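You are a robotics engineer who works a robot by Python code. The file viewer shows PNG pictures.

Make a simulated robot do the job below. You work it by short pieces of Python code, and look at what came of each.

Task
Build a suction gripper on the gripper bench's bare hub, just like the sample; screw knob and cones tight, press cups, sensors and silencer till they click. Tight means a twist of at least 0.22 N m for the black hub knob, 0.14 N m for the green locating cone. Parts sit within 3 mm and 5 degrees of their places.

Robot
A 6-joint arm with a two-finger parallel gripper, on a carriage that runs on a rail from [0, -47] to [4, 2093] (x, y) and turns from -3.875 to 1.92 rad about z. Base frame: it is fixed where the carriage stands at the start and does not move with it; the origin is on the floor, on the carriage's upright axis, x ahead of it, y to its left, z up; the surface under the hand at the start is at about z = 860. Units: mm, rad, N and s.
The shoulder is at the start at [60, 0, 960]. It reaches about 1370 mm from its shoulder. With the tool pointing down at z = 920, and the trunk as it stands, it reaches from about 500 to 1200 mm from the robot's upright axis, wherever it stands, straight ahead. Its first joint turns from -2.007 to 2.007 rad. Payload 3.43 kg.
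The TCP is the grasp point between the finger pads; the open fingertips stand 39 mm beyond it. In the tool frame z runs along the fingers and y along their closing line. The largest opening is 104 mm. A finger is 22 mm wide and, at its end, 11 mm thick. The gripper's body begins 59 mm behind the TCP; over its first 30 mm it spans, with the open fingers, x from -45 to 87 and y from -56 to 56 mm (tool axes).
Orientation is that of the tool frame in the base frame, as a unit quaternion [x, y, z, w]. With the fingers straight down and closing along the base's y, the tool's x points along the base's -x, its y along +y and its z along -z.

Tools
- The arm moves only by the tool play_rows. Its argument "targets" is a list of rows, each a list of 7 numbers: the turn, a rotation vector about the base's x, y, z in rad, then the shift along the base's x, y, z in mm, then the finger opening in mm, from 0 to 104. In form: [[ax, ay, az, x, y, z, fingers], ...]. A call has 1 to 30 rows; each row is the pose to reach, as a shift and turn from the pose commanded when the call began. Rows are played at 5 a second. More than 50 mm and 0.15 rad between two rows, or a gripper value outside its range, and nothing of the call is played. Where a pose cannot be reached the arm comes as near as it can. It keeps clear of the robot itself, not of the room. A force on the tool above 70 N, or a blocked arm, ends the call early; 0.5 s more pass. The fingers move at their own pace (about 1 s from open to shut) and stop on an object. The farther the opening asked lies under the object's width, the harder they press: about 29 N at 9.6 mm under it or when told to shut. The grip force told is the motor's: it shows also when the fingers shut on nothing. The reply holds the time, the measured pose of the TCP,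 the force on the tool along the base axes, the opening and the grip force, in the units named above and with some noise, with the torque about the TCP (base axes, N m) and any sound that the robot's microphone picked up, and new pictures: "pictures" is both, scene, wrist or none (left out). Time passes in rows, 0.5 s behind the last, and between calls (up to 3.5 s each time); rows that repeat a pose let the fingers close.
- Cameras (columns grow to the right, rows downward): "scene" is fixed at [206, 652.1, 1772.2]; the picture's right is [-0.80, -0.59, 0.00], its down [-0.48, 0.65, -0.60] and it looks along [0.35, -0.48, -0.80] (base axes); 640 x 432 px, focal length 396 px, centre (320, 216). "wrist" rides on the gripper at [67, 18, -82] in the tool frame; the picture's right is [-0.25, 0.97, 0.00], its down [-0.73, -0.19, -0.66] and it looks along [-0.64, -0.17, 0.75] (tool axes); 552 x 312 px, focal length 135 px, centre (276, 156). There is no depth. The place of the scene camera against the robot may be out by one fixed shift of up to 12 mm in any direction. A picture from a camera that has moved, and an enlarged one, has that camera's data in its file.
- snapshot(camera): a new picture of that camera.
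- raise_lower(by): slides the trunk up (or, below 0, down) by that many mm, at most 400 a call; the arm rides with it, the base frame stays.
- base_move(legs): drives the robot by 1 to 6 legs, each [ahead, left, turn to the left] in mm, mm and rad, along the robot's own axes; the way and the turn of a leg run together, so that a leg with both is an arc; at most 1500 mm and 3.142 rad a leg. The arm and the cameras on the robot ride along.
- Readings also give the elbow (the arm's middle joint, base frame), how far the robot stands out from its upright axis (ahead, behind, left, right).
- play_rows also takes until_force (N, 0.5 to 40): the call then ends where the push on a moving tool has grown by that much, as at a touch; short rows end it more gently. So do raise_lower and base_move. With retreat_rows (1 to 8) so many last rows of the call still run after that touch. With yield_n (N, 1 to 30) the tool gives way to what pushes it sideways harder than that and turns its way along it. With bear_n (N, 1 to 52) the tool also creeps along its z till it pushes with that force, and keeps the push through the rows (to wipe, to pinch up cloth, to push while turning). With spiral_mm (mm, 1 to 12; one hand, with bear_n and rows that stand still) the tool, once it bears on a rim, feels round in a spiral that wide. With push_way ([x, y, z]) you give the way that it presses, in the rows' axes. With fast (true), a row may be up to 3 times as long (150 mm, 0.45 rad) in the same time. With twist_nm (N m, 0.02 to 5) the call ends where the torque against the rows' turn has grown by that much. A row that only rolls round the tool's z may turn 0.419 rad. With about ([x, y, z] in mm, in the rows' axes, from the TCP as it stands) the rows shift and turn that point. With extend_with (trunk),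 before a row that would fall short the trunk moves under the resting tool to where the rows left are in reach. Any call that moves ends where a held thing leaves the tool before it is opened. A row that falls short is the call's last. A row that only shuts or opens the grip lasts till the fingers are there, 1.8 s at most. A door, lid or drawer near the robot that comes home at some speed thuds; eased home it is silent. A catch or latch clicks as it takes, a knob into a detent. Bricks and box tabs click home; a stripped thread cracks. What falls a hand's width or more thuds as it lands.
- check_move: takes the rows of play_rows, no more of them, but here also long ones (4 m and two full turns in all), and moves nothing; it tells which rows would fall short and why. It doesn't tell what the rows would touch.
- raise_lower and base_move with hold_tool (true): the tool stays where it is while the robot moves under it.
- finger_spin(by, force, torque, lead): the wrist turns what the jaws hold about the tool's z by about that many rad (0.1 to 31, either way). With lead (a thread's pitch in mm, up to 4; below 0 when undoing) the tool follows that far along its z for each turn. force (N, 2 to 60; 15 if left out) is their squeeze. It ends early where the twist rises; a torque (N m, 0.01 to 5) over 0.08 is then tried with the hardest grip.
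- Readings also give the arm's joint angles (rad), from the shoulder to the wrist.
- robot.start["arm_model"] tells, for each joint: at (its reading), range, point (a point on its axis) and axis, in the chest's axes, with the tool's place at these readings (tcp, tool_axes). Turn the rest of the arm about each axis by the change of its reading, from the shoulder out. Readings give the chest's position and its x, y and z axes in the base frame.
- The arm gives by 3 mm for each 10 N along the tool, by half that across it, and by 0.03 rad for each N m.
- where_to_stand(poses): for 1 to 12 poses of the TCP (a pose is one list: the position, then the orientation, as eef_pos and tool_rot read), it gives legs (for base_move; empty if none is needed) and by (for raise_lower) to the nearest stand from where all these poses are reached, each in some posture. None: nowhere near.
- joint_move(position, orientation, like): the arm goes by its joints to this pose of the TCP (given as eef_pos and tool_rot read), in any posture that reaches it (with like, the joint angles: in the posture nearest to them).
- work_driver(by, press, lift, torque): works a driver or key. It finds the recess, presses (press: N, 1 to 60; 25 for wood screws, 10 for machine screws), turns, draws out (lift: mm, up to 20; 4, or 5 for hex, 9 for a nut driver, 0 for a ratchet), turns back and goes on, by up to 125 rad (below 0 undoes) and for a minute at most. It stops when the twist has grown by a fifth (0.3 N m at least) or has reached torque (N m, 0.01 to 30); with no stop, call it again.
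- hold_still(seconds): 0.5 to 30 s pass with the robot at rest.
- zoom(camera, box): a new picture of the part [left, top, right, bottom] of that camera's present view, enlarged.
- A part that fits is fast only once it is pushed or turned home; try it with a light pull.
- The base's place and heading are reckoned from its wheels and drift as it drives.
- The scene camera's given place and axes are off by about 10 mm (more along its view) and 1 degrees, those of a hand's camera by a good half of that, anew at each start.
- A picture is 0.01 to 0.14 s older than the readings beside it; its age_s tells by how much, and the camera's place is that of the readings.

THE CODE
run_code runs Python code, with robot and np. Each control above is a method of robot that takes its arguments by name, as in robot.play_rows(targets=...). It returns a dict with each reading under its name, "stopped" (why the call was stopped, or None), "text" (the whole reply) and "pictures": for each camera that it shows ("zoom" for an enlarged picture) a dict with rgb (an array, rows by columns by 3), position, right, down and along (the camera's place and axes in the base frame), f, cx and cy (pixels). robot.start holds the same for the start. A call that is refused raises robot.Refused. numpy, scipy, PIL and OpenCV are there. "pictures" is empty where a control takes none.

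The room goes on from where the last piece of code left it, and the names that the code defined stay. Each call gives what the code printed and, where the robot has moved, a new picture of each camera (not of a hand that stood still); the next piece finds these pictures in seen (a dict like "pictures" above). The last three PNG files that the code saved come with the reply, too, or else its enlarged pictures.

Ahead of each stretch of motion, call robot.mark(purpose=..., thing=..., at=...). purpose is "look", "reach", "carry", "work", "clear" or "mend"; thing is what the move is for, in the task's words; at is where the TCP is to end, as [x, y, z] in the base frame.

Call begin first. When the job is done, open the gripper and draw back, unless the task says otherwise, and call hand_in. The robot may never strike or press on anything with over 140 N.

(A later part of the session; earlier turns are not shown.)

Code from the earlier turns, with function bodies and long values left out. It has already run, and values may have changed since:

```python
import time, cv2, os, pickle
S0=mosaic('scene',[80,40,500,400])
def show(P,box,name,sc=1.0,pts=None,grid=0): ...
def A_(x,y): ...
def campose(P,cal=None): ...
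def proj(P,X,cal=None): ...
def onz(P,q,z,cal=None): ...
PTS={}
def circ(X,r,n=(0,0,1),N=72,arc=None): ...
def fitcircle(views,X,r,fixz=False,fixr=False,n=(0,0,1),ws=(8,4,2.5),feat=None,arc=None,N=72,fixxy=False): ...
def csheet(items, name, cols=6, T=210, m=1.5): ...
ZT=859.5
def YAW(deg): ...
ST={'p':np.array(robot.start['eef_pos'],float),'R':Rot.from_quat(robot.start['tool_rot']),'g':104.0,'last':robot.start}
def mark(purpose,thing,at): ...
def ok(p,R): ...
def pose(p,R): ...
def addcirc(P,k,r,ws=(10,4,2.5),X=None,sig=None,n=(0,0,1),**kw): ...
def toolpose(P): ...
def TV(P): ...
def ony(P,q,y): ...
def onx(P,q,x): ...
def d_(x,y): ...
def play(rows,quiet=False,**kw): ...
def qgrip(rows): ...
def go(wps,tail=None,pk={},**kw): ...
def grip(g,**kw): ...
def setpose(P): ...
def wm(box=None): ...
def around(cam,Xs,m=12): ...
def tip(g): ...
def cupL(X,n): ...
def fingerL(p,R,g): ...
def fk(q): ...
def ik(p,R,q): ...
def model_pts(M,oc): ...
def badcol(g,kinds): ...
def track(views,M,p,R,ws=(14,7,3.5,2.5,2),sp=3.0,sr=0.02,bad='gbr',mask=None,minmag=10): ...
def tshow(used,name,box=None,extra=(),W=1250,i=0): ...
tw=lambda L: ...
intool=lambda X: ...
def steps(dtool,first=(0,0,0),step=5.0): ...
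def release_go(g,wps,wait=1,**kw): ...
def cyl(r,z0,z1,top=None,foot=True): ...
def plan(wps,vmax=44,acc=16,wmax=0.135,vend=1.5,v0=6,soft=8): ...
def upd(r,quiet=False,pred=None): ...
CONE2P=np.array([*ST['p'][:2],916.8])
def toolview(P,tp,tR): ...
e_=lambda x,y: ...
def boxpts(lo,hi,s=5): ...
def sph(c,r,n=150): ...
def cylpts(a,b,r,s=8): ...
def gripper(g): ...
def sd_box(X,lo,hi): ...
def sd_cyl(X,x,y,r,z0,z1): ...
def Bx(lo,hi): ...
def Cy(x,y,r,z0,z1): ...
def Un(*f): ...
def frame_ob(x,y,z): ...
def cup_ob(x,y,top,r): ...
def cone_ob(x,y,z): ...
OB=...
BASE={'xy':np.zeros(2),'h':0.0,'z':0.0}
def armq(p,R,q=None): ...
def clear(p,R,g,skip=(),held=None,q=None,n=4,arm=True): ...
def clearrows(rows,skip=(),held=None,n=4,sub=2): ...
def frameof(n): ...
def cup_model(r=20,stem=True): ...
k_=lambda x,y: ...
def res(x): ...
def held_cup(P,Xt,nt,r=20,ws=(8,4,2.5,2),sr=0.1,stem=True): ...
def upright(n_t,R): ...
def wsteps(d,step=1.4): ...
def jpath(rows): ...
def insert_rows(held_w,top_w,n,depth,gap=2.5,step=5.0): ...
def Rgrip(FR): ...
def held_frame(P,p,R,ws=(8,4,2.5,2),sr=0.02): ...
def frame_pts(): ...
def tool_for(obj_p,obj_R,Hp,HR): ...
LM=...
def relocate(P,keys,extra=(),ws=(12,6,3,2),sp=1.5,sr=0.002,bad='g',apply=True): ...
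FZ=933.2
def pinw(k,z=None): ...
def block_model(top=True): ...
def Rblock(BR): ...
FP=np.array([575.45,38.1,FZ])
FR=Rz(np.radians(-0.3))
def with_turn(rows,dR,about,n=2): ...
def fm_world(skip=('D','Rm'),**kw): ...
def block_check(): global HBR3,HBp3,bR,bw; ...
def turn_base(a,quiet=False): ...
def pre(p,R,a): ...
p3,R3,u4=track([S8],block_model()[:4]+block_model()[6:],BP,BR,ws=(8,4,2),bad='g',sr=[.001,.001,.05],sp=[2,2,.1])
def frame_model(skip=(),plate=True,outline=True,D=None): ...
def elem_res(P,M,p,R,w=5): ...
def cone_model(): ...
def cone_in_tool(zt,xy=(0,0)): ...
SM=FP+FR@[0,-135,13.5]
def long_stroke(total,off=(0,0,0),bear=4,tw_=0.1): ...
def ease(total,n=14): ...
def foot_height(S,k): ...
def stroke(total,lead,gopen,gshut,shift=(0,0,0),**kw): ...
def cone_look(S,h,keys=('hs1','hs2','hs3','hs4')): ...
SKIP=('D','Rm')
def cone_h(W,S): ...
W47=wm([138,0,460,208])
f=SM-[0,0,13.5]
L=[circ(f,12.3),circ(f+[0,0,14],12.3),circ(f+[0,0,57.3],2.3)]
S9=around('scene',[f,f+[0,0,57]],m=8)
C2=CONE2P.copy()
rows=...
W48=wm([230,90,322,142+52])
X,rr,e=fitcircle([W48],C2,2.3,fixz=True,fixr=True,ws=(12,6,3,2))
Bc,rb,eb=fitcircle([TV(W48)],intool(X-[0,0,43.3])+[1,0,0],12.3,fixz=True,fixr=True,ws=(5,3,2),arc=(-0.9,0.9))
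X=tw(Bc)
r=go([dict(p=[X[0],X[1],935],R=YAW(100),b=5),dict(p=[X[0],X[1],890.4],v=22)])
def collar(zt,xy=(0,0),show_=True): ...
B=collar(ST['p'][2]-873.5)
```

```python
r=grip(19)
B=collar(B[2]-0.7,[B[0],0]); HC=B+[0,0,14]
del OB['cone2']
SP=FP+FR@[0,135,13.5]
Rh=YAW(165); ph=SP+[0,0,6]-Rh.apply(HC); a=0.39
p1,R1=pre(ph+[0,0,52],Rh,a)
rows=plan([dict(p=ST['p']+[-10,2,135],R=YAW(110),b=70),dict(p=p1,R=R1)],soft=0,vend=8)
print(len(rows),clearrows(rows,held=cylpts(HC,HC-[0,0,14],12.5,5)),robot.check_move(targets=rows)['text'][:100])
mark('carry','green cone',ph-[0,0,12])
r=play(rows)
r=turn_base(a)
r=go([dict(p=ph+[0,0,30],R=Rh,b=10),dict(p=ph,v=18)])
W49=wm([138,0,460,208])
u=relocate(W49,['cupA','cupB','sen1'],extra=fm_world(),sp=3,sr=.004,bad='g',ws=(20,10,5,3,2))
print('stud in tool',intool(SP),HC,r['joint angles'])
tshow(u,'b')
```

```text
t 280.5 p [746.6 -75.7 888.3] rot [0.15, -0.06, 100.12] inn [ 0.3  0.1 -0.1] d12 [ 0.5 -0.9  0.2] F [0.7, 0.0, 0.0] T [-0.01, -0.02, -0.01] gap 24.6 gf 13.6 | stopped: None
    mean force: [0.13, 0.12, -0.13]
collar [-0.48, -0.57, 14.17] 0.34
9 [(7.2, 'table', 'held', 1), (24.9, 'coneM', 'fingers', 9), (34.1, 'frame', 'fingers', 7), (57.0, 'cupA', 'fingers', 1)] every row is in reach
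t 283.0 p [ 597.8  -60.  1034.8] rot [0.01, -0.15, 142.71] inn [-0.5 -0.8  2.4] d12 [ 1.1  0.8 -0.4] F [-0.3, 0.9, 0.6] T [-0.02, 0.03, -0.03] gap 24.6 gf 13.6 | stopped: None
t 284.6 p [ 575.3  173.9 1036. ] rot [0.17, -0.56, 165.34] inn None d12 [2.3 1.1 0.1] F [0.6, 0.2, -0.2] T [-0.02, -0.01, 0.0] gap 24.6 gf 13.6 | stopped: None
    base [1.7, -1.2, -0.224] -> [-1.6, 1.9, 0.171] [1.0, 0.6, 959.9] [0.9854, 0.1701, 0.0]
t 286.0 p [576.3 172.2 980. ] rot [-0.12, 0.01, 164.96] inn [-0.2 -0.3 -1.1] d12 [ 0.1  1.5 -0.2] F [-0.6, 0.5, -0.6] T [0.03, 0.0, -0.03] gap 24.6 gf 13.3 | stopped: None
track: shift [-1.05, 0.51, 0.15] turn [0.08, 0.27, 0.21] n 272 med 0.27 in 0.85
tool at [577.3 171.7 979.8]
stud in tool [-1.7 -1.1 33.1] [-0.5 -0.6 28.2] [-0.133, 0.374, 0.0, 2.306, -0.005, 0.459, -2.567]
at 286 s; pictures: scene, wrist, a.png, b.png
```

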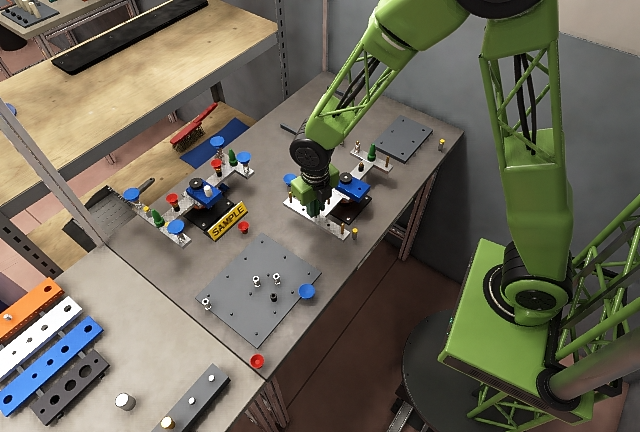

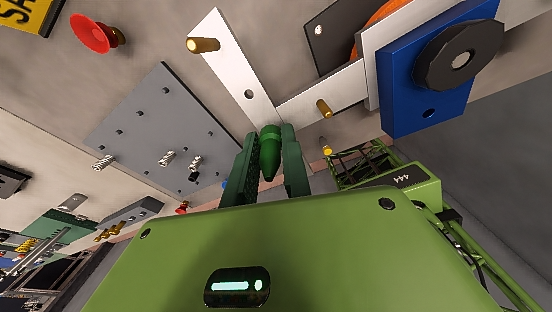

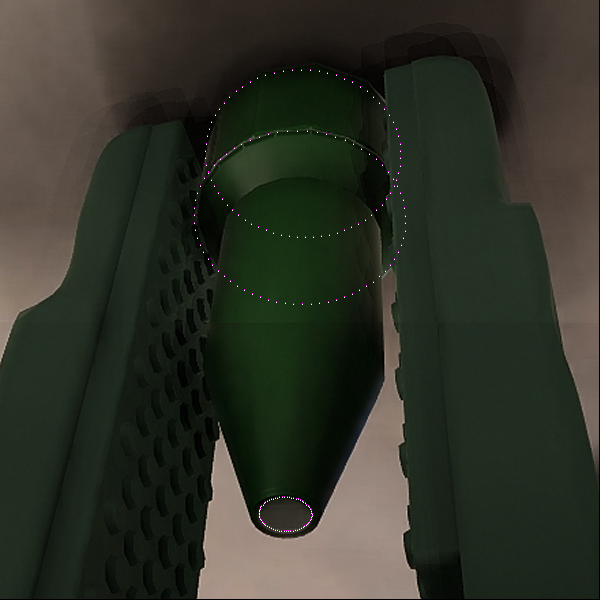

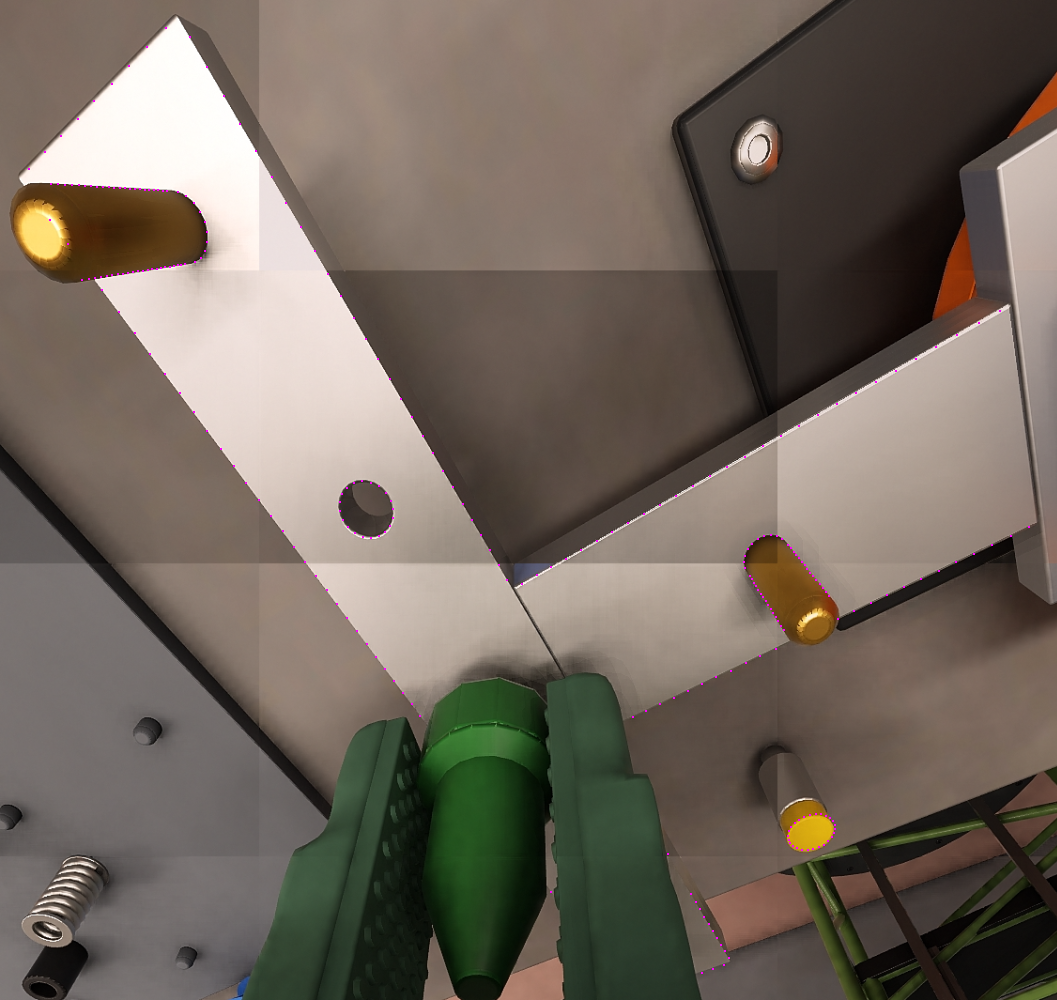

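```python
HC=np.array([-0.4,-0.3,28.2])
r=play(insert_rows(tw(HC),SP,[0,0,1],12.0,step=2.5),until_force=5)
W50=wm([138,0,460,208])
u=relocate(W50,['sen1','hs1'],extra=fm_world(),sp=2,sr=.003,bad='g')
print('stud in tool',intool(SP),'cone foot above frame',tw(HC)[2]-FZ)
B=collar(HC[2]-14,HC[:2])
```

```text
t 288.1 p [576.2 173.6 967.8] rot [-0.34, 0.08, 164.88] inn None d12 [ 0.1 -0.7 -0.3] F [-0.2, -0.6, 0.1] T [-0.02, 0.02, -0.02] gap 24.6 gf 13.6 | stopped: stopped in row 8: the force on the tool changed by as much as was asked; the commanded pose now lies on the row's line, as far along as the tool got
track: shift [0.47, 0.45, 0.92] turn [-0.02, 0.18, 0.16] n 291 med 0.31 in 0.84
tool at [575.8 173.2 966.8]
stud in tool [ 0.3 -0.  20.1] cone foot above frame 5.428123318731423
collar [-0.55, -0.68, 14.2] 0.22
at 288 s; pictures: scene, wrist, a.png
```

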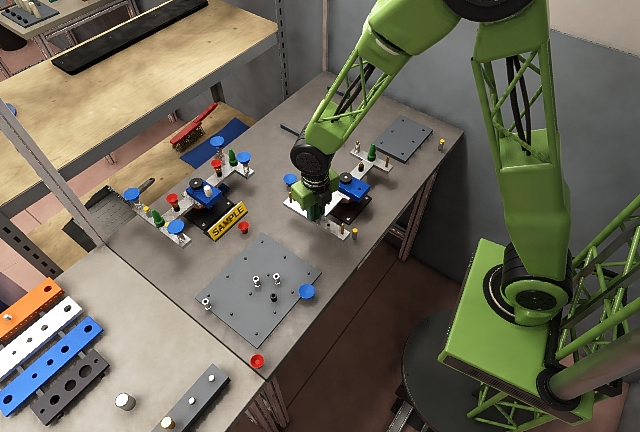

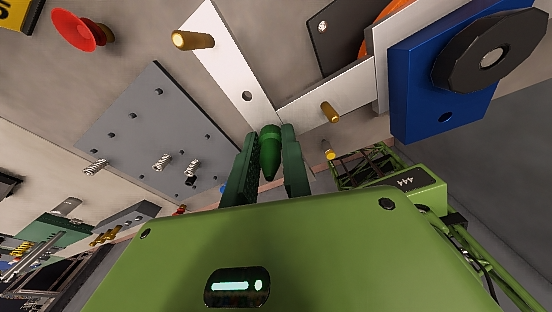

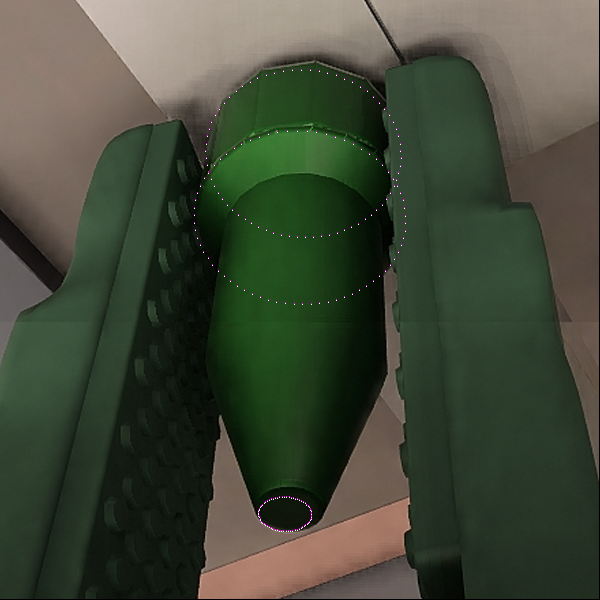

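```python
mark('work','green cone',ST['p']-[0,0,5])
r=long_stroke(5.3,[0,0,0],tw_=0.12)
assert r['stopped'] is None
W51=wm([138,0,460,208]);u=relocate(W51,['sen1','hs1'],extra=fm_world(),sp=2,sr=.004,bad='g');print('stud in tool',intool(SP))
Fl=np.array(r['contact_force']);sh=np.array([0.08*Fl[0],0.08*Fl[1],3.4])
for i in range(3):
    r=stroke(5.3,1.25,33,21,shift=sh if i==0 else [0,0,0],twist_nm=0.1)
    if r['stopped']: break
W52=wm([138,0,460,208]);u=relocate(W52,['sen1','hs1'],extra=fm_world(),sp=2,sr=.004,bad='g');print('stud in tool',intool(SP),r['joint angles'])
f=SP-[0,0,13.5];L=[circ(f,12.3),circ(f+[0,0,14],12.3),circ(f+[0,0,57.3],2.3)]
S9=around('scene',[f,f+[0,0,57]],m=8)
csheet([('',W52,L),('',S9,L)],'a',cols=2,T=620,m=1.3)
```

```text
t 293.6 p [575.  172.3 966.3] rot [-0.24, -0.69, -138.65] inn None d12 [-1.1 -0.   0.5] F [-2.6, -1.6, 3.7] T [-0.11, 0.1, 0.06] gap 24.6 gf 13.4 | stopped: None
track: shift [-1.0, -0.87, 0.94] turn [0.1, 0.04, -0.34] n 317 med 0.3 in 0.85
tool at [576.  173.2 965.4]
stud in tool [ 0.2  0.  18.7]
t 302.7 p [576.4 173.2 967. ] rot [-0.08, -0.71, -138.54] inn [0.  1.  0.1] d12 [-0.2  1.8 -2.3] F [-0.7, -0.7, 0.2] T [0.01, 0.02, 0.01] gap 24.9 gf 8.6 | stopped: None
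t 311.7 p [575.7 172.9 965.7] rot [0.05, -0.57, -138.51] inn [-0.7 -0.1 -0.4] d12 [-0.6  1.   1.2] F [0.0, -1.6, 0.0] T [0.01, 0.01, 0.04] gap 24.8 gf 9.2 | stopped: None
t 320.9 p [575.2 171.9 965.9] rot [-0.13, -0.53, -138.58] inn [-1.1 -1.1  0. ] d12 [0.3 0.1 0.2] F [-3.5, -1.6, 0.5] T [0.01, 0.11, 0.03] gap 24.4 gf 6.5 | stopped: None
track: shift [-0.21, -0.76, 1.86] turn [0.05, -0.12, 0.23] n 325 med 0.27 in 0.83
tool at [575.4 172.6 964. ]
stud in tool [ 1.   0.1 17.3] [-0.136, 0.396, 0.0, 2.318, -0.016, 0.431, 2.745]
at 321 s; pictures: scene, wrist, a.png
```

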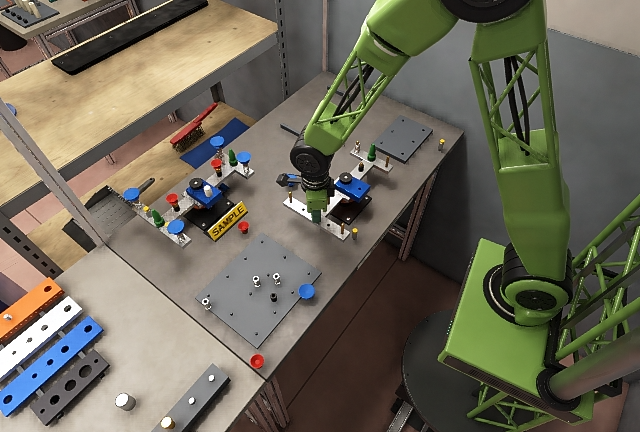

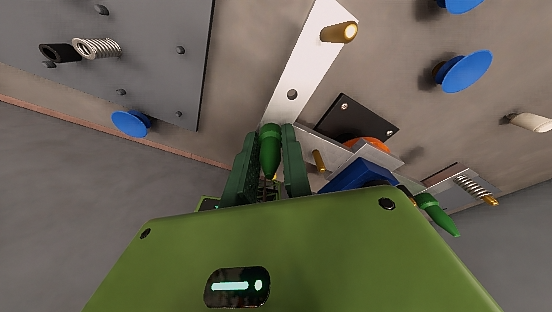

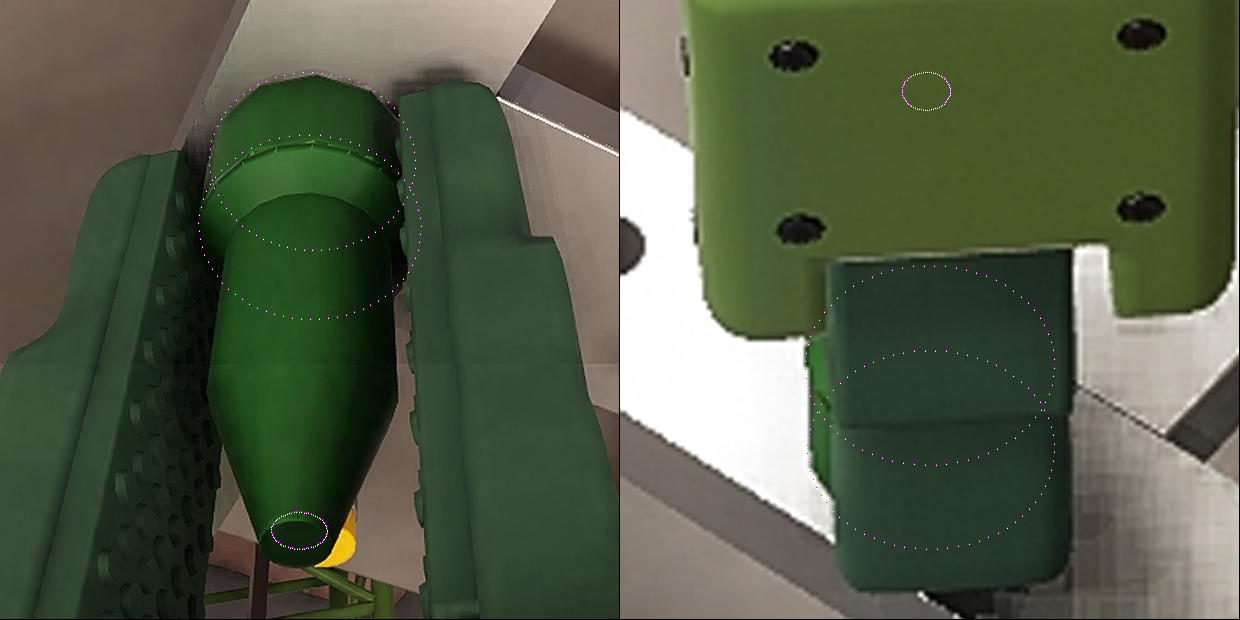

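```python
r=robot.finger_spin(by=12,force=12,torque=0.21,lead=1.25); upd(r); ST['g']=float(r['finger_gap']); print(r['joint angles'])
W53=wm([138,0,460,208]);u=relocate(W53,['hs1','hs2','sen1'],extra=fm_world(),sp=2,sr=.005,bad='g')
S9=around('scene',[f,f+[0,0,57]],m=8)
csheet([('',W53,L),('',S9,L)],'a',cols=2,T=620,m=1.3)
```

```text
t 350.3 p [576.2 173.2 962.6] rot [-0.49, 0.08, 35.39] inn None d12 [ 0.6 -1.4  0.9] F [0.1, 0.0, -0.3] T [0.01, 0.01, -0.02] gap 35.8 gf 0.1 | stopped: the twist at the wrist rose to the torque asked for
    mean force: [0.17, -0.16, 0.04] / fingers rolled: 3.944 / strokes: 4
[-0.138, 0.4, 0.0, 2.318, -0.021, 0.426, -0.288]
track: shift [-0.1, -0.28, 0.66] turn [0.06, 0.1, 0.13] n 279 med 0.42 in 0.91
tool at [576.3 173.5 961.9]
at 350 s; pictures: scene, wrist, a.png
```

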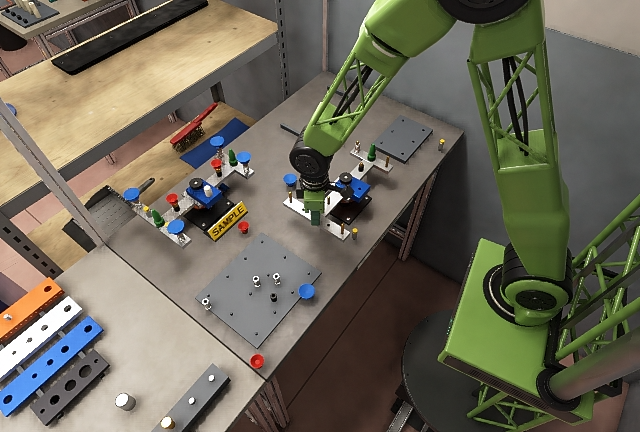

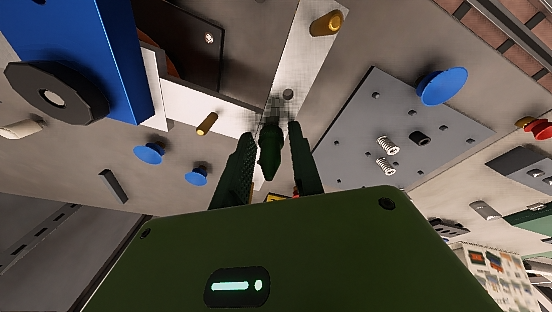

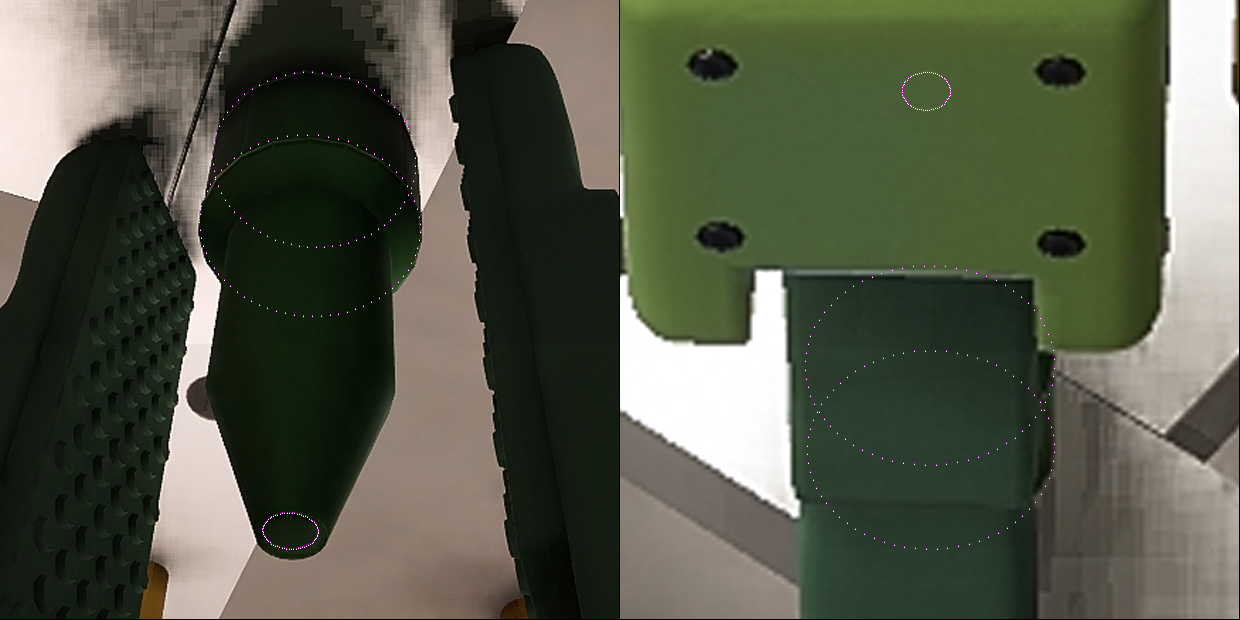

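```python
OB['coneP']=cone_ob(SP[0],SP[1],FZ+.5)
PTS['spa2']=fitcircle([S0],onz(S0,A_(572,809),886.7),7.6,fixz=True,fixr=True,ws=(3,2))[0];LM['spa2']=7.6
for k in('spr2','spr3','spr4','spa2'): print(k,PTS[k])
a=0.524-BASE['h']; YS=30
X=PTS['spr2']
p1,R1=pre([X[0],X[1],1030],YAW(YS+15),a)
mark('clear','green cone',ST['p']+[0,0,65])
rows=qgrip(plan([dict(p=ST['p']+[0,0,70],b=12),dict(p=p1,R=R1,g=27)],soft=0,vend=8))
print(len(rows),p1,clearrows(rows))
mark('reach','spring',X+[0,0,9])
r=play(rows)
r=turn_base(a)
def sleeve_look(X,h,name='a'):
    W=wm([230,90,322,194])
    Y,rr,e=fitcircle([W],X,7.65,fixz=True,ws=(20,10,4,2.5));print('found',Y,'r',round(rr,2),'e',round(e,2),'in tool',intool(Y))
    csheet([('',W,[circ(Y,rr),circ(Y-[0,0,h],rr)])],name,cols=1,T=500,m=1.5);return Y,rr
r=go([dict(p=X+[0,0,75],R=YAW(YS),b=20),dict(p=X+[0,0,35],v=20)])
Y,rr=sleeve_look(X,29.6)
```

```text
spr2 [560.8 355.2 896.9]
spr3 [596.2 390.6 897. ]
spr4 [651.6 507.2 896.9]
spa2 [536.7 395.7 886.7]
6 [ 648.5  139.7 1030. ] [(5.2, 'coneP', 'fingers', 1), (7.6, 'frame', 'fingers', 1), (67.4, 'hub', 'fingers', 1), (73.2, 'block', 'fingers', 1)]
t 352.0 p [ 648.8  139.6 1029.3] rot [-0.01, 0.05, 24.76] inn [ 0.3 -0.1 -0.9] d12 [-1.6  0.2 -0.3] F [-0.4, -0.5, 0.0] T [0.0, 0.0, 0.0] gap 26.7 gf 0.0 | stopped: None
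t 353.5 p [ 561.7  352.8 1030.7] rot [-0.11, 0.19, 44.74] inn None d12 [-0.4  0.6  0.6] F [0.1, -0.7, 0.1] T [-0.02, 0.02, -0.01] gap 26.7 gf 0.0 | stopped: None
    base [-1.6, 2.0, 0.171] -> [-4.2, -0.1, 0.521] [1.0, 0.6, 959.9] [0.8679, 0.4967, 0.0]
t 355.4 p [560.9 355.5 931.7] rot [-0.02, 0.03, 30.08] inn [ 0.1  0.4 -0.2] d12 [-0.3 -0.8 -1. ] F [0.0, 0.0, 0.1] T [-0.02, 0.03, 0.0] gap 26.7 gf 0.1 | stopped: None
found [561.4 355.3 896.9] r 7.66 e 0.2 in tool [-0.4 -0.5 34.8]
at 355 s; pictures: scene, wrist, a.png
```

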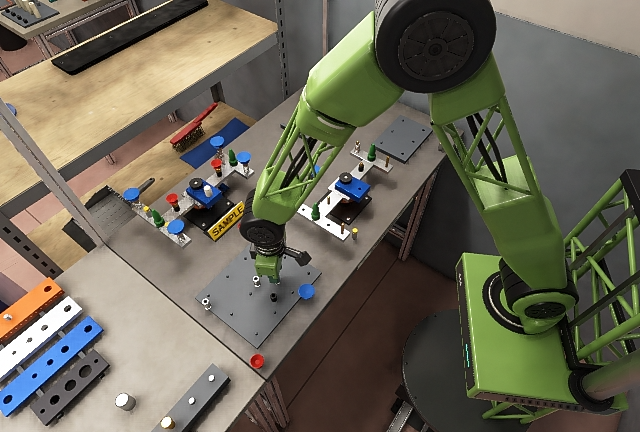

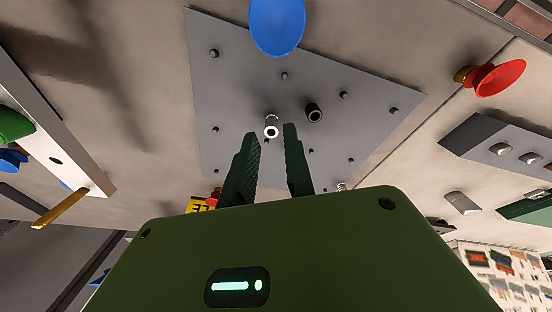

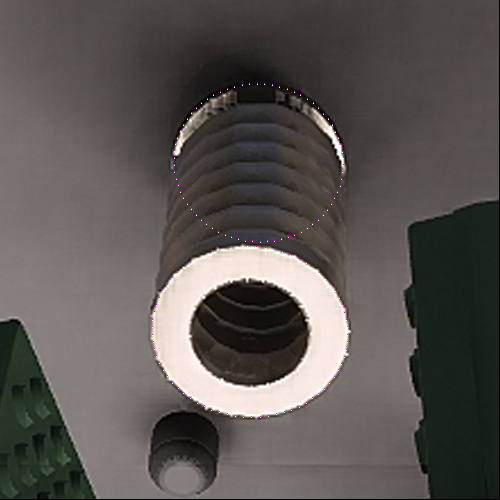

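```python
def sleeve_grip(Y,h,R,depth=9.5,g=10.5):
    r=go([dict(p=Y+[0,0,depth+17],R=R,b=5,v=16),dict(p=Y+[0,0,depth],v=14)])
    r=grip(g)
    W=wm([230,104,322,156]);V=TV(W);zt=ST['p'][2]-Y[2]-0.4
    Xs,rr,e=fitcircle([V],[0,0,zt],7.68,fixz=True,ws=(14,7,3,2),arc=(-2.6,1.3));print('held top',np.round(Xs,2).tolist(),round(rr,2),round(e,2))
    assert r['grasp_force']>4
    return Xs,('',V,[circ(Xs,7.68),circ(Xs+[0,0,h],7.68)])
def carry(ph,R,zc,held,via=(),vend=18,drop=45):
    p=ST['p']
    rows=qgrip(plan([dict(p=[p[0],p[1],zc],b=min(70,max(10,zc-p[2]-30)))]+list(via)+[dict(p=[ph[0],ph[1],max(zc,ph[2]+drop)],R=R,b=max(8,min(35,max(zc,ph[2]+drop)-ph[2]-18))),dict(p=ph,v=vend)]))
    c=clearrows(rows,held=held,n=5);t=robot.check_move(targets=rows)['text'];print(len(rows),c,t[:150])
    assert 'every row' in t and c[0][0]>2.0
    return play(rows)
def locate(keys=('hs1','hs2','hs3','hs4'),box=[92,0,460,208],block=True,**kw):
    W=wm(box); ex=fm_world(skip=SKIP)
    if block: ex=ex+[(m[0],*[BPF+BRF@v if isinstance(v,np.ndarray) else v for v in m[1:]]) for m in block_model()[:4]]
    u=relocate(W,keys,extra=ex,sp=2,sr=.003,bad='gr' if False else 'g',ws=(14,7,3,2,2),**kw); return W,u
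BPF,BRF=p3.copy(),R3.copy()
SKIP=('D','Rm')
Xs,it=sleeve_grip(Y,29.6,YAW(YS)); HELD=Xs+[0,0,29.6]
del OB['spr2']
top=pinw('A'); ph=top+[0,0,6]-YAW(YS).apply(HELD)
mark('carry','spring',ph-[0,0,45])
r=carry(ph,YAW(YS),1050,cylpts(Xs,HELD,7.7,5))
W,u=locate(('hs2','sen1','hs1'))
print('pin in tool',intool(top),HELD)
csheet([it,('',W,[tw(circ(HELD,7.68)),circ(top,2.2),circ(top-[0,0,40],3.9)])],'a',cols=2,T=600,m=1.4);tshow(u,'b')
```

```text
t 356.4 p [562.8 355.7 905.4] rot [-0.0, 0.07, 30.08] inn [ 1.9  0.7 -1.4] d12 [ 1.1  0.7 -0.4] F [0.2, 0.0, -0.4] T [0.0, -0.02, -0.02] gap 26.7 gf 0.0 | stopped: None
t 357.2 p [562.9 355.8 905.4] rot [0.03, -0.04, 30.11] inn [ 0.3  0.1 -0. ] d12 [ 1.2  0.5 -0.7] F [-0.2, 0.4, 0.0] T [0.01, 0.02, 0.01] gap 14.3 gf 11.6 | stopped: None
    mean force: [0.48, 0.17, 0.01]
held top [1.17, -0.98, 8.11] 6.16 0.36
12 [(-0.6, 'tray', 'held', 1), (6.0, 'frame', 'held', 12), (14.9, 'table', 'held', 1), (22.5, 'spa2', 'fingers', 1), (27.3, 'spr3', 'fingers', 1)] every row is in reach
Traceback (most recent call last):
  File "code105", line 25, in <module>
    r=carry(ph,YAW(YS),1050,cylpts(Xs,HELD,7.7,5))
  File "code105", line 13, in carry
    assert 'every row' in t and c[0][0]>2.0
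           ^^^^^^^^^^^^^^^^^^^^^^^^^^^^^^^^
AssertionError
at 357 s; pictures: scene, wrist, 1369_zoom.png
```

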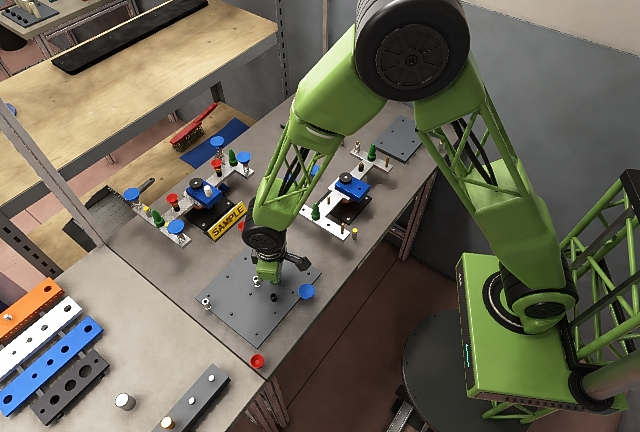

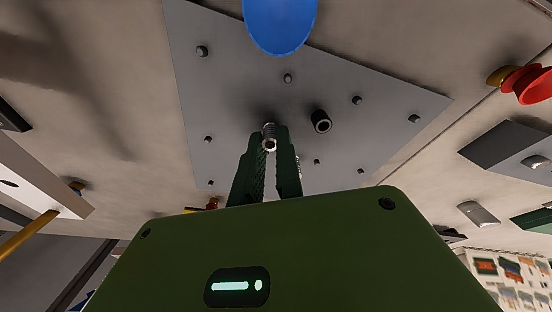

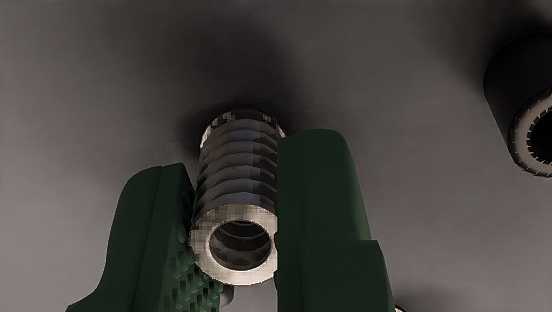

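```python
def edge_score(V,M,p,R=np.eye(3),bad='g'):
    oc=R.T@(campose(V)[0]-p);X,T=model_pts(M,oc);Xw=p+X@R.T;q=proj(V,Xw);t=proj(V,Xw+.1*T@R.T)-q;t/=np.linalg.norm(t,axis=1,keepdims=True);nr=np.c_[t[:,1],-t[:,0]]
    if '_b' not in V: V['_b']=cv2.GaussianBlur(V['rgb'],(0,0),0.8)
    def s(q): i=np.clip(np.floor(q).astype(int),0,[V['rgb'].shape[1]-1,V['rgb'].shape[0]-1]);return V['_b'][i[:,1],i[:,0]].astype(float)
    a,b=s(q+1.5*nr),s(q-1.5*nr);d=np.sqrt(np.linalg.norm(a-b,axis=1));d[badcol(a,bad)&badcol(b,bad)]=0
    return d.mean()
def find_in_tool(V,M,p0,dx=3.5,dy=1.5,bad='g',sr=1e-4,R=np.eye(3),sz=0.05):
    p0=np.array(p0,float);best=max((edge_score(V,M,p0+[x,y,0],R,bad),x,y) for x in np.arange(-dx,dx+.01,.25) for y in np.arange(-dy,dy+.01,.25))
    return track([V],M,p0+[best[1],best[2],0],R,ws=(3,2,2),sp=[1,1,sz],sr=sr,bad=bad,minmag=5)
Z0=np.zeros(3)
def sleeve_model(h): return [('c',Z0,7.68),('c',Z0,4.6),('n',np.array([0,0,h]),7.68)]
def sleeve_held(zt,h):
    V=TV(wm([230,104,322,156]));p,_,u=find_in_tool(V,sleeve_model(h),[0,0,zt]);print('held top',np.round(p,2).tolist())
    return p,('',V,[circ(p,7.68),circ(p,4.6),circ(p+[0,0,h],7.68)])
def sleeve_grip(Y,h,R,depth=9.5,g=10.5):
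    r=go([dict(p=Y+[0,0,depth+17],R=R,b=5,v=16),dict(p=Y+[0,0,depth],v=14)])
    r=grip(g); assert r['grasp_force']>4
    return sleeve_held(ST['p'][2]-Y[2]-0.4,h)
OB['tray']=Bx([486,265,ZT],[696,511,867.2])
Xs,it=sleeve_held(8.1,29.6); HELD=Xs+[0,0,29.6]
top=pinw('A'); ph=top+[0,0,6]-YAW(YS).apply(HELD)
mark('carry','spring',ph-[0,0,45])
r=carry(ph,YAW(YS),1050,cylpts(Xs,HELD,7.7,5))
W,u=locate(('hs2','sen1','hs1'))
print('pin in tool',intool(top),HELD)
csheet([it,('',W,[tw(circ(HELD,7.68)),circ(top,2.2),circ(top-[0,0,40],3.9)])],'a',cols=2,T=600,m=1.4);tshow(u,'b')
```

```text
track: shift [-0.07, 0.05, 0.0] turn [0.0, -0.0, -0.0] n 49 med 0.42 in 0.88
held top [2.43, -0.2, 8.1]
12 [(6.0, 'frame', 'held', 12), (7.2, 'tray', 'held', 1), (14.9, 'table', 'held', 1), (22.5, 'spa2', 'fingers', 1), (27.3, 'spr3', 'fingers', 1)] every row is in reach
t 359.9 p [ 492.7  174.7 1016.6] rot [-0.01, 0.01, 29.92] inn [-0.6 -0.2 -0.4] d12 [ 0.9 -0.2 -1.6] F [-0.4, -0.4, -1.2] T [0.0, 0.0, -0.01] gap 14.3 gf 11.8 | stopped: None
track: shift [0.18, 0.03, 1.87] turn [0.11, 0.11, 0.25] n 363 med 0.26 in 0.89
tool at [ 492.5  174.7 1014.7]
pin in tool [ 1.8 -0.2 41.5] [ 2.4 -0.2 37.7]
at 360 s; pictures: scene, wrist, a.png, b.png
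```

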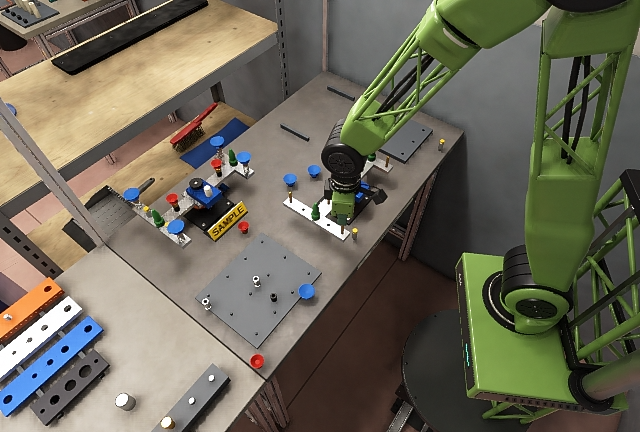

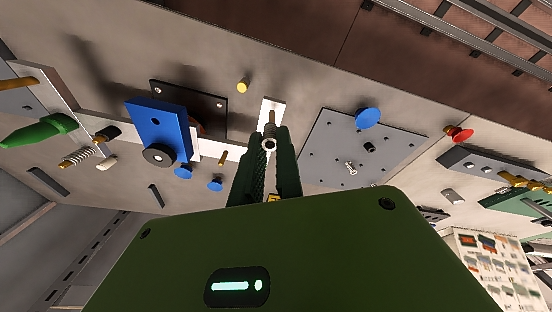

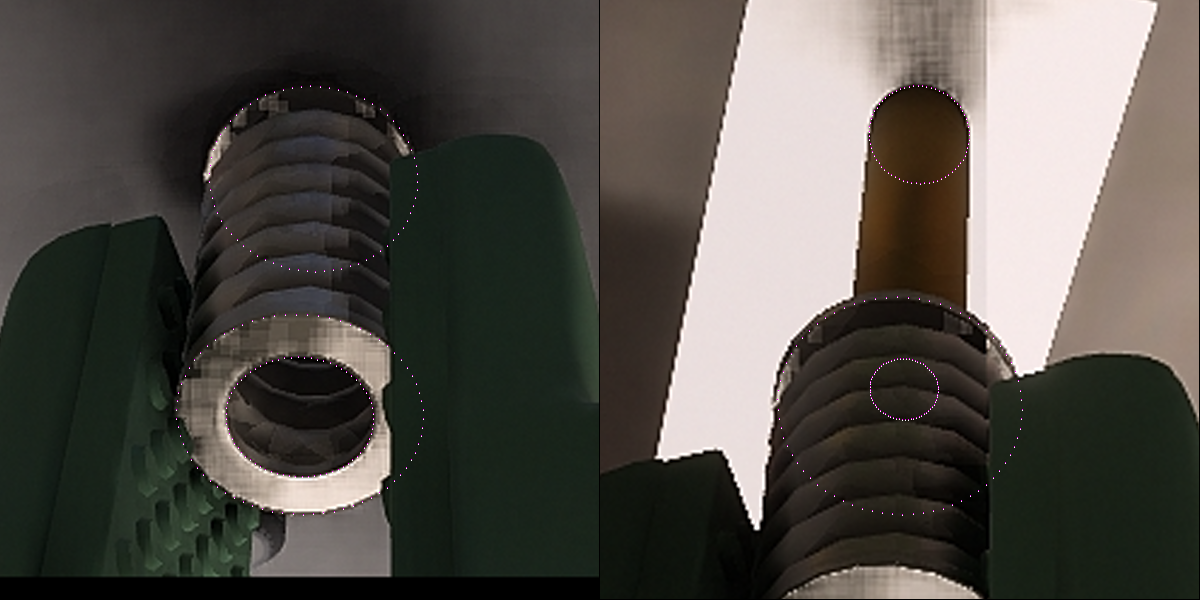

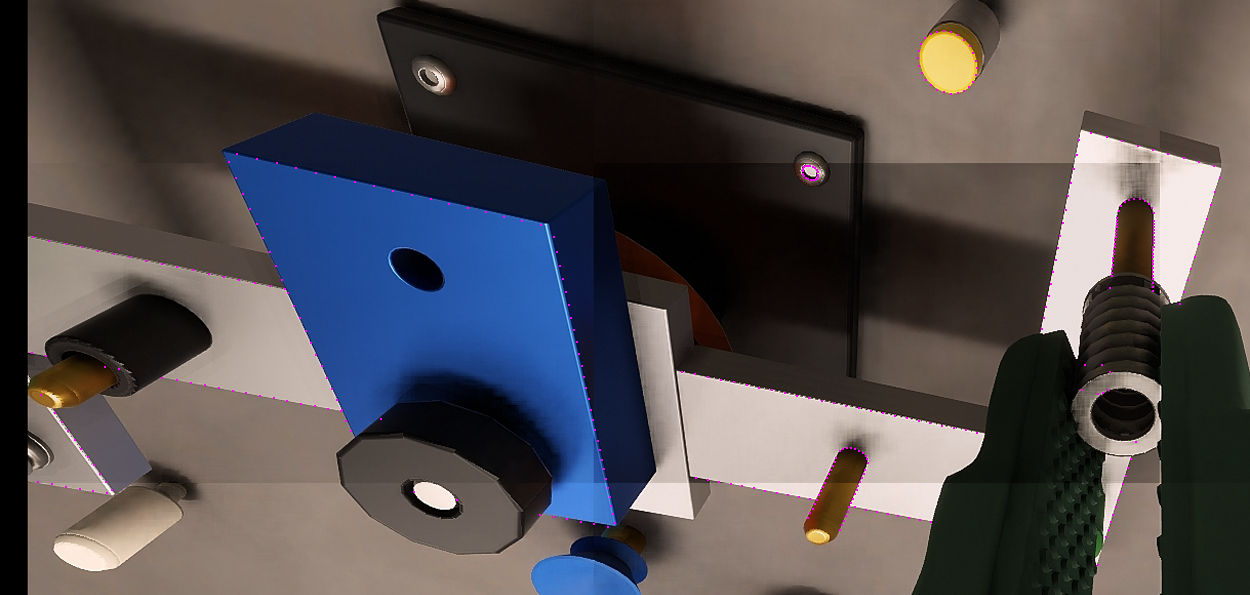

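```python
import inspect
print(tw(HELD),top)
mark('carry','spring',ST['p']+[0,0,-42])
r=play(insert_rows(tw(HELD),top,[0,0,1],39),until_force=7)
print(r['text'])
```

```text
[490.5 173.2 977. ] [491.2 173.5 973.2]
t 362.3 p [492.6 175.4 973.5] rot [-0.09, -0.03, 29.7] inn [-0.7  0.5  2.1] d12 [-0.1 -0.2  1.2] F [0.5, -0.2, -0.7] T [0.01, 0.02, -0.04] gap 14.3 gf 10.7 | stopped: None
time_s: 362.3
eef_pos: [492.4, 175.4, 974.6]
tool_rot: [-0.256, 0.967, 0.0, -0.001]
contact_force: [0.5, -0.2, -0.7]
torque: [0.01, 0.02, -0.04]
finger_gap: 14.3
grasp_force: 10.7
joint angles: [0.202, 0.314, 0.0, 2.464, 0.002, 0.365, -0.201]
elbow: [298.0, 109.4, 1600.5]
joints allow a turn about the tool's z of: [3.142, -2.793]
trunk travel left (down, up): [-575.0, 415.0]
robot x, y, heading: [-4.1, -0.1, 0.521]
stands out: [1275.0, 260.0, 2081.0, 307.0]
chest position: [1.1, 0.6, 959.9]
chest axes: [[0.8677, 0.497, 0.0], [-0.497, 0.8677, 0.0], [0.0, 0.0, 1.0]]
at 362 s; pictures: scene, wrist
```

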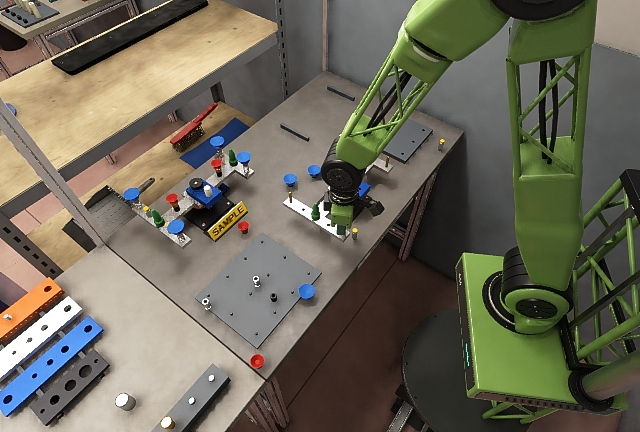

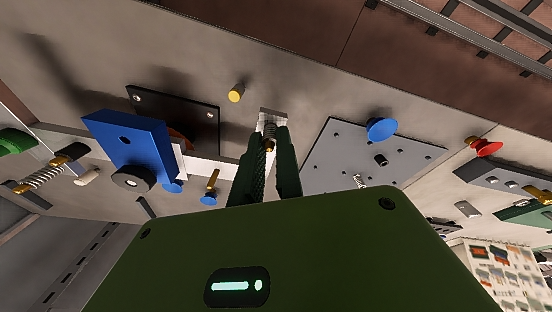

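```python
W=wm([230,90,322,194]);show(W,'a') if False else None
from PIL import Image
Image.fromarray(W['rgb']).save('a.png')
mark('clear','spring',ST['p']); r=grip(31)
W=wm([230,90,322,194]);Image.fromarray(W['rgb']).save('b.png')
print({k:(type(v).__name__,) for k,v in OB.items()})
for k in ['spr3','spr4','spa2','tray','tray2','frame','bars','sen1']: print(k,OB[k].__dict__ if hasattr(OB[k],'__dict__') else OB[k])
```

```text
t 363.1 p [492.5 175.4 973.7] rot [-0.05, 0.0, 29.72] inn [-0.1  0.1  0.4] d12 [-0.1 -0.2  1.2] F [-0.1, 0.3, 0.8] T [-0.02, 0.01, -0.03] gap 30.7 gf 0.0 | stopped: None
    mean force: [0.38, 0.15, 0.15]
{'table': ('function',), 'wall': ('function',), 'post': ('function',), 'sample frame': ('function',), 'sample base': ('function',), 'sample top': ('function',), 'sign': ('function',), 'hub': ('function',), 'tray': ('function',), 'tray2': ('function',), 'sil': ('function',), 'cupA': ('function',), 'cupC': ('function',), 'red1': ('function',), 'red2': ('function',), 'spr3': ('function',), 'spr4': ('function',), 'spa2': ('function',), 'sen1': ('function',), 'sen2': ('function',), 'bars': ('function',), 'cupB': ('function',), 'frame': ('function',), 'block': ('function',), 'knob': ('function',), 'coneM': ('function',), 'coneP': ('function',)}
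spr3 {}
spr4 {}
spa2 {}
tray {}
tray2 {}
frame {}
bars {}
sen1 {}
at 363 s; pictures: scene, wrist
```

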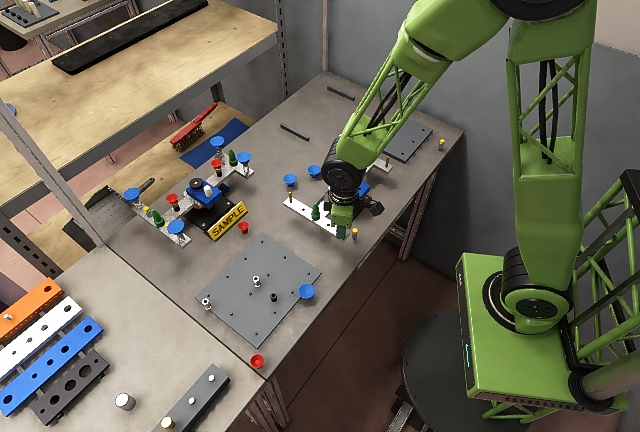

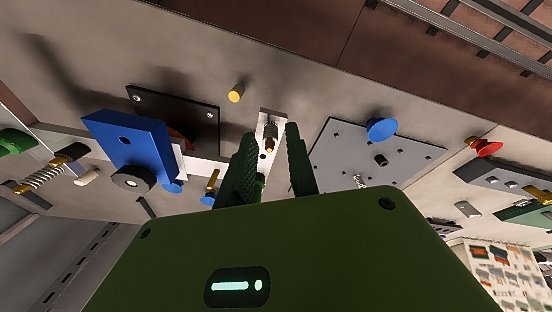

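```python
W=wm([230,90,322,194]);im=show(W,None,'a',1) if False else W['rgb']
print(W['rgb'].shape)
S=around('scene',[[651.6,507.2,896.9],[536.7,395.7,886.7],[596.2,390.6,897],[479,338.7,889],[462.5,535,889]])
print(S['box'])
```

```text
(1872, 3312, 3)
[ 894. 1482. 2166. 2346.]
at 363 s; pictures: 1406_zoom.png, 1407_zoom.png, 1408_zoom.png
```

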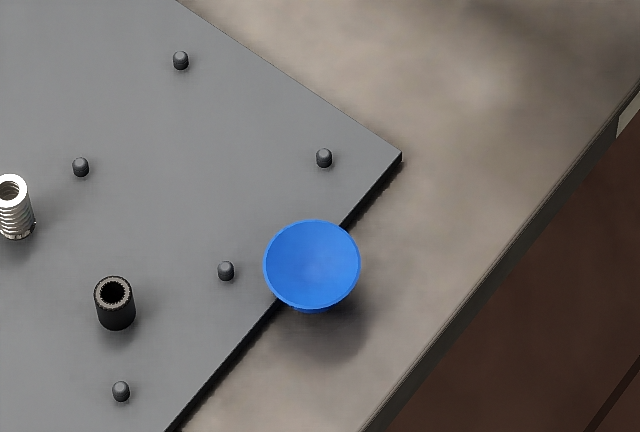

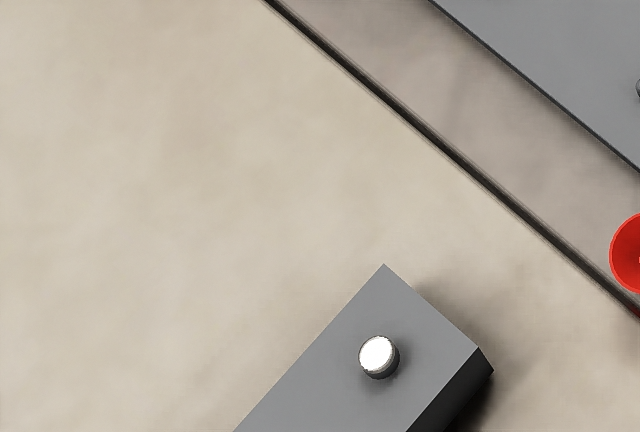

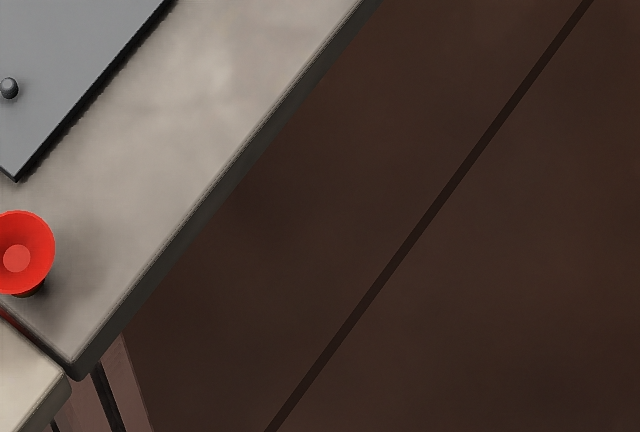

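```python
SKIP=('D','Rm','A'); a=pinw('A'); OB['sprA']=Cy(a[0],a[1],7.7,933,963)
X=np.array([651.6,507.2,896.9]); R=YAW(30); p=ST['p']
ph=X+[0,0,45]
rows=qgrip(plan([dict(p=[p[0],p[1],1035],b=25),dict(p=[ph[0]-10,ph[1]-20,1000],R=R,b=45),dict(p=ph,v=22)]))
print(len(rows),clearrows(rows,skip=('sprA',),n=6),robot.check_move(targets=rows)['text'][:200])
```

```text
15 [(11.0, 'frame', 'fingers', 1), (20.5, 'spr4', 'fingers', 15), (45.3, 'coneP', 'fingers', 4), (48.8, 'tray', 'fingers', 15), (54.2, 'sen1', 'fingers', 1), (56.5, 'table', 'fingers', 15)] every row is in reach
at 363 s; pictures: scene, wrist
```

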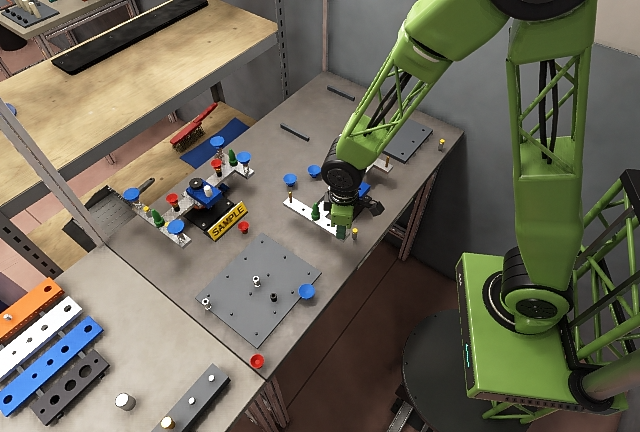

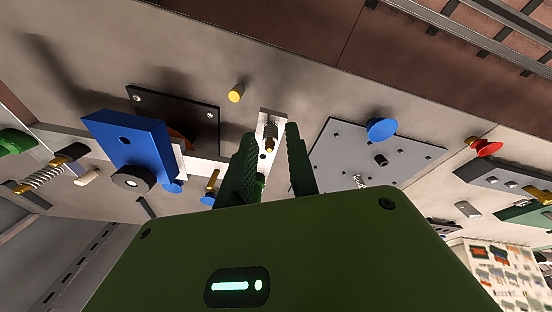

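```python
mark('reach','spring',X+[0,0,9.5]); r=play(rows)
Y,rr=sleeve_look(X,29.6)
```

```text
t 366.4 p [650.6 508.3 942.9] rot [-0.03, -0.04, 30.08] inn [-1.2  1.4  1.3] d12 [-0.2 -1.2 -1. ] F [0.6, 0.8, -0.7] T [-0.01, -0.02, -0.05] gap 30.7 gf 0.0 | stopped: None
found [651.6 507.6 896.9] r 7.64 e 0.2 in tool [-0.5 -1.1 46. ]
at 366 s; pictures: scene, wrist, a.png
```

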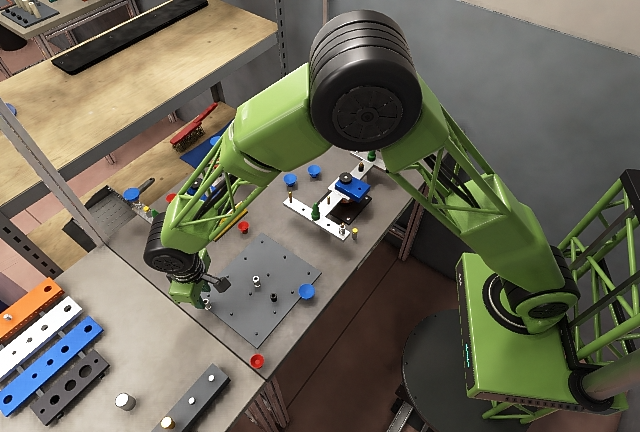

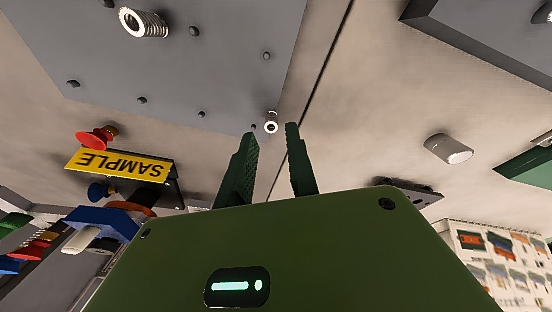

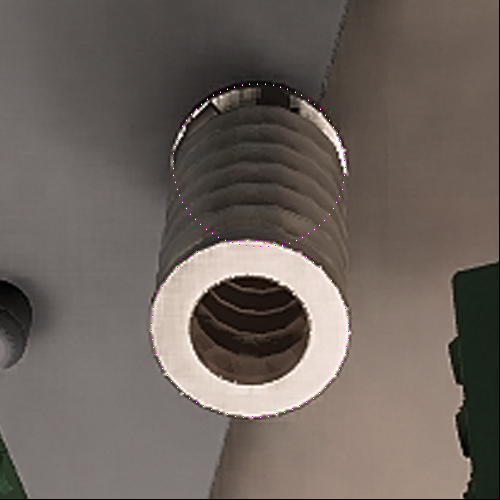

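```python
Xs,it=sleeve_grip(Y,29.6,R); csheet([it],'a',cols=1,T=500,m=1.6)
HELD=Xs+[0,0,29.6]
```

```text
t 367.6 p [651.7 505.6 906.8] rot [-0.03, -0.05, 30.09] inn [ 0.1 -2.6  0.6] d12 [0.3 1.6 0.7] F [0.3, -0.7, 0.4] T [0.03, 0.01, -0.01] gap 30.7 gf 0.1 | stopped: None
t 368.4 p [651.7 505.3 906.9] rot [-0.05, -0.08, 30.15] inn [ 0.  -0.5  0.2] d12 [0.3 1.7 0.7] F [0.5, -0.3, 1.1] T [-0.02, 0.02, -0.02] gap 14.5 gf 9.4 | stopped: None
    mean force: [0.13, 0.06, 0.32]
track: shift [-0.02, -0.0, -0.0] turn [-0.0, -0.0, -0.0] n 45 med 0.62 in 0.82
held top [-0.52, -0.25, 9.64]
at 368 s; pictures: scene, wrist, a.png
```

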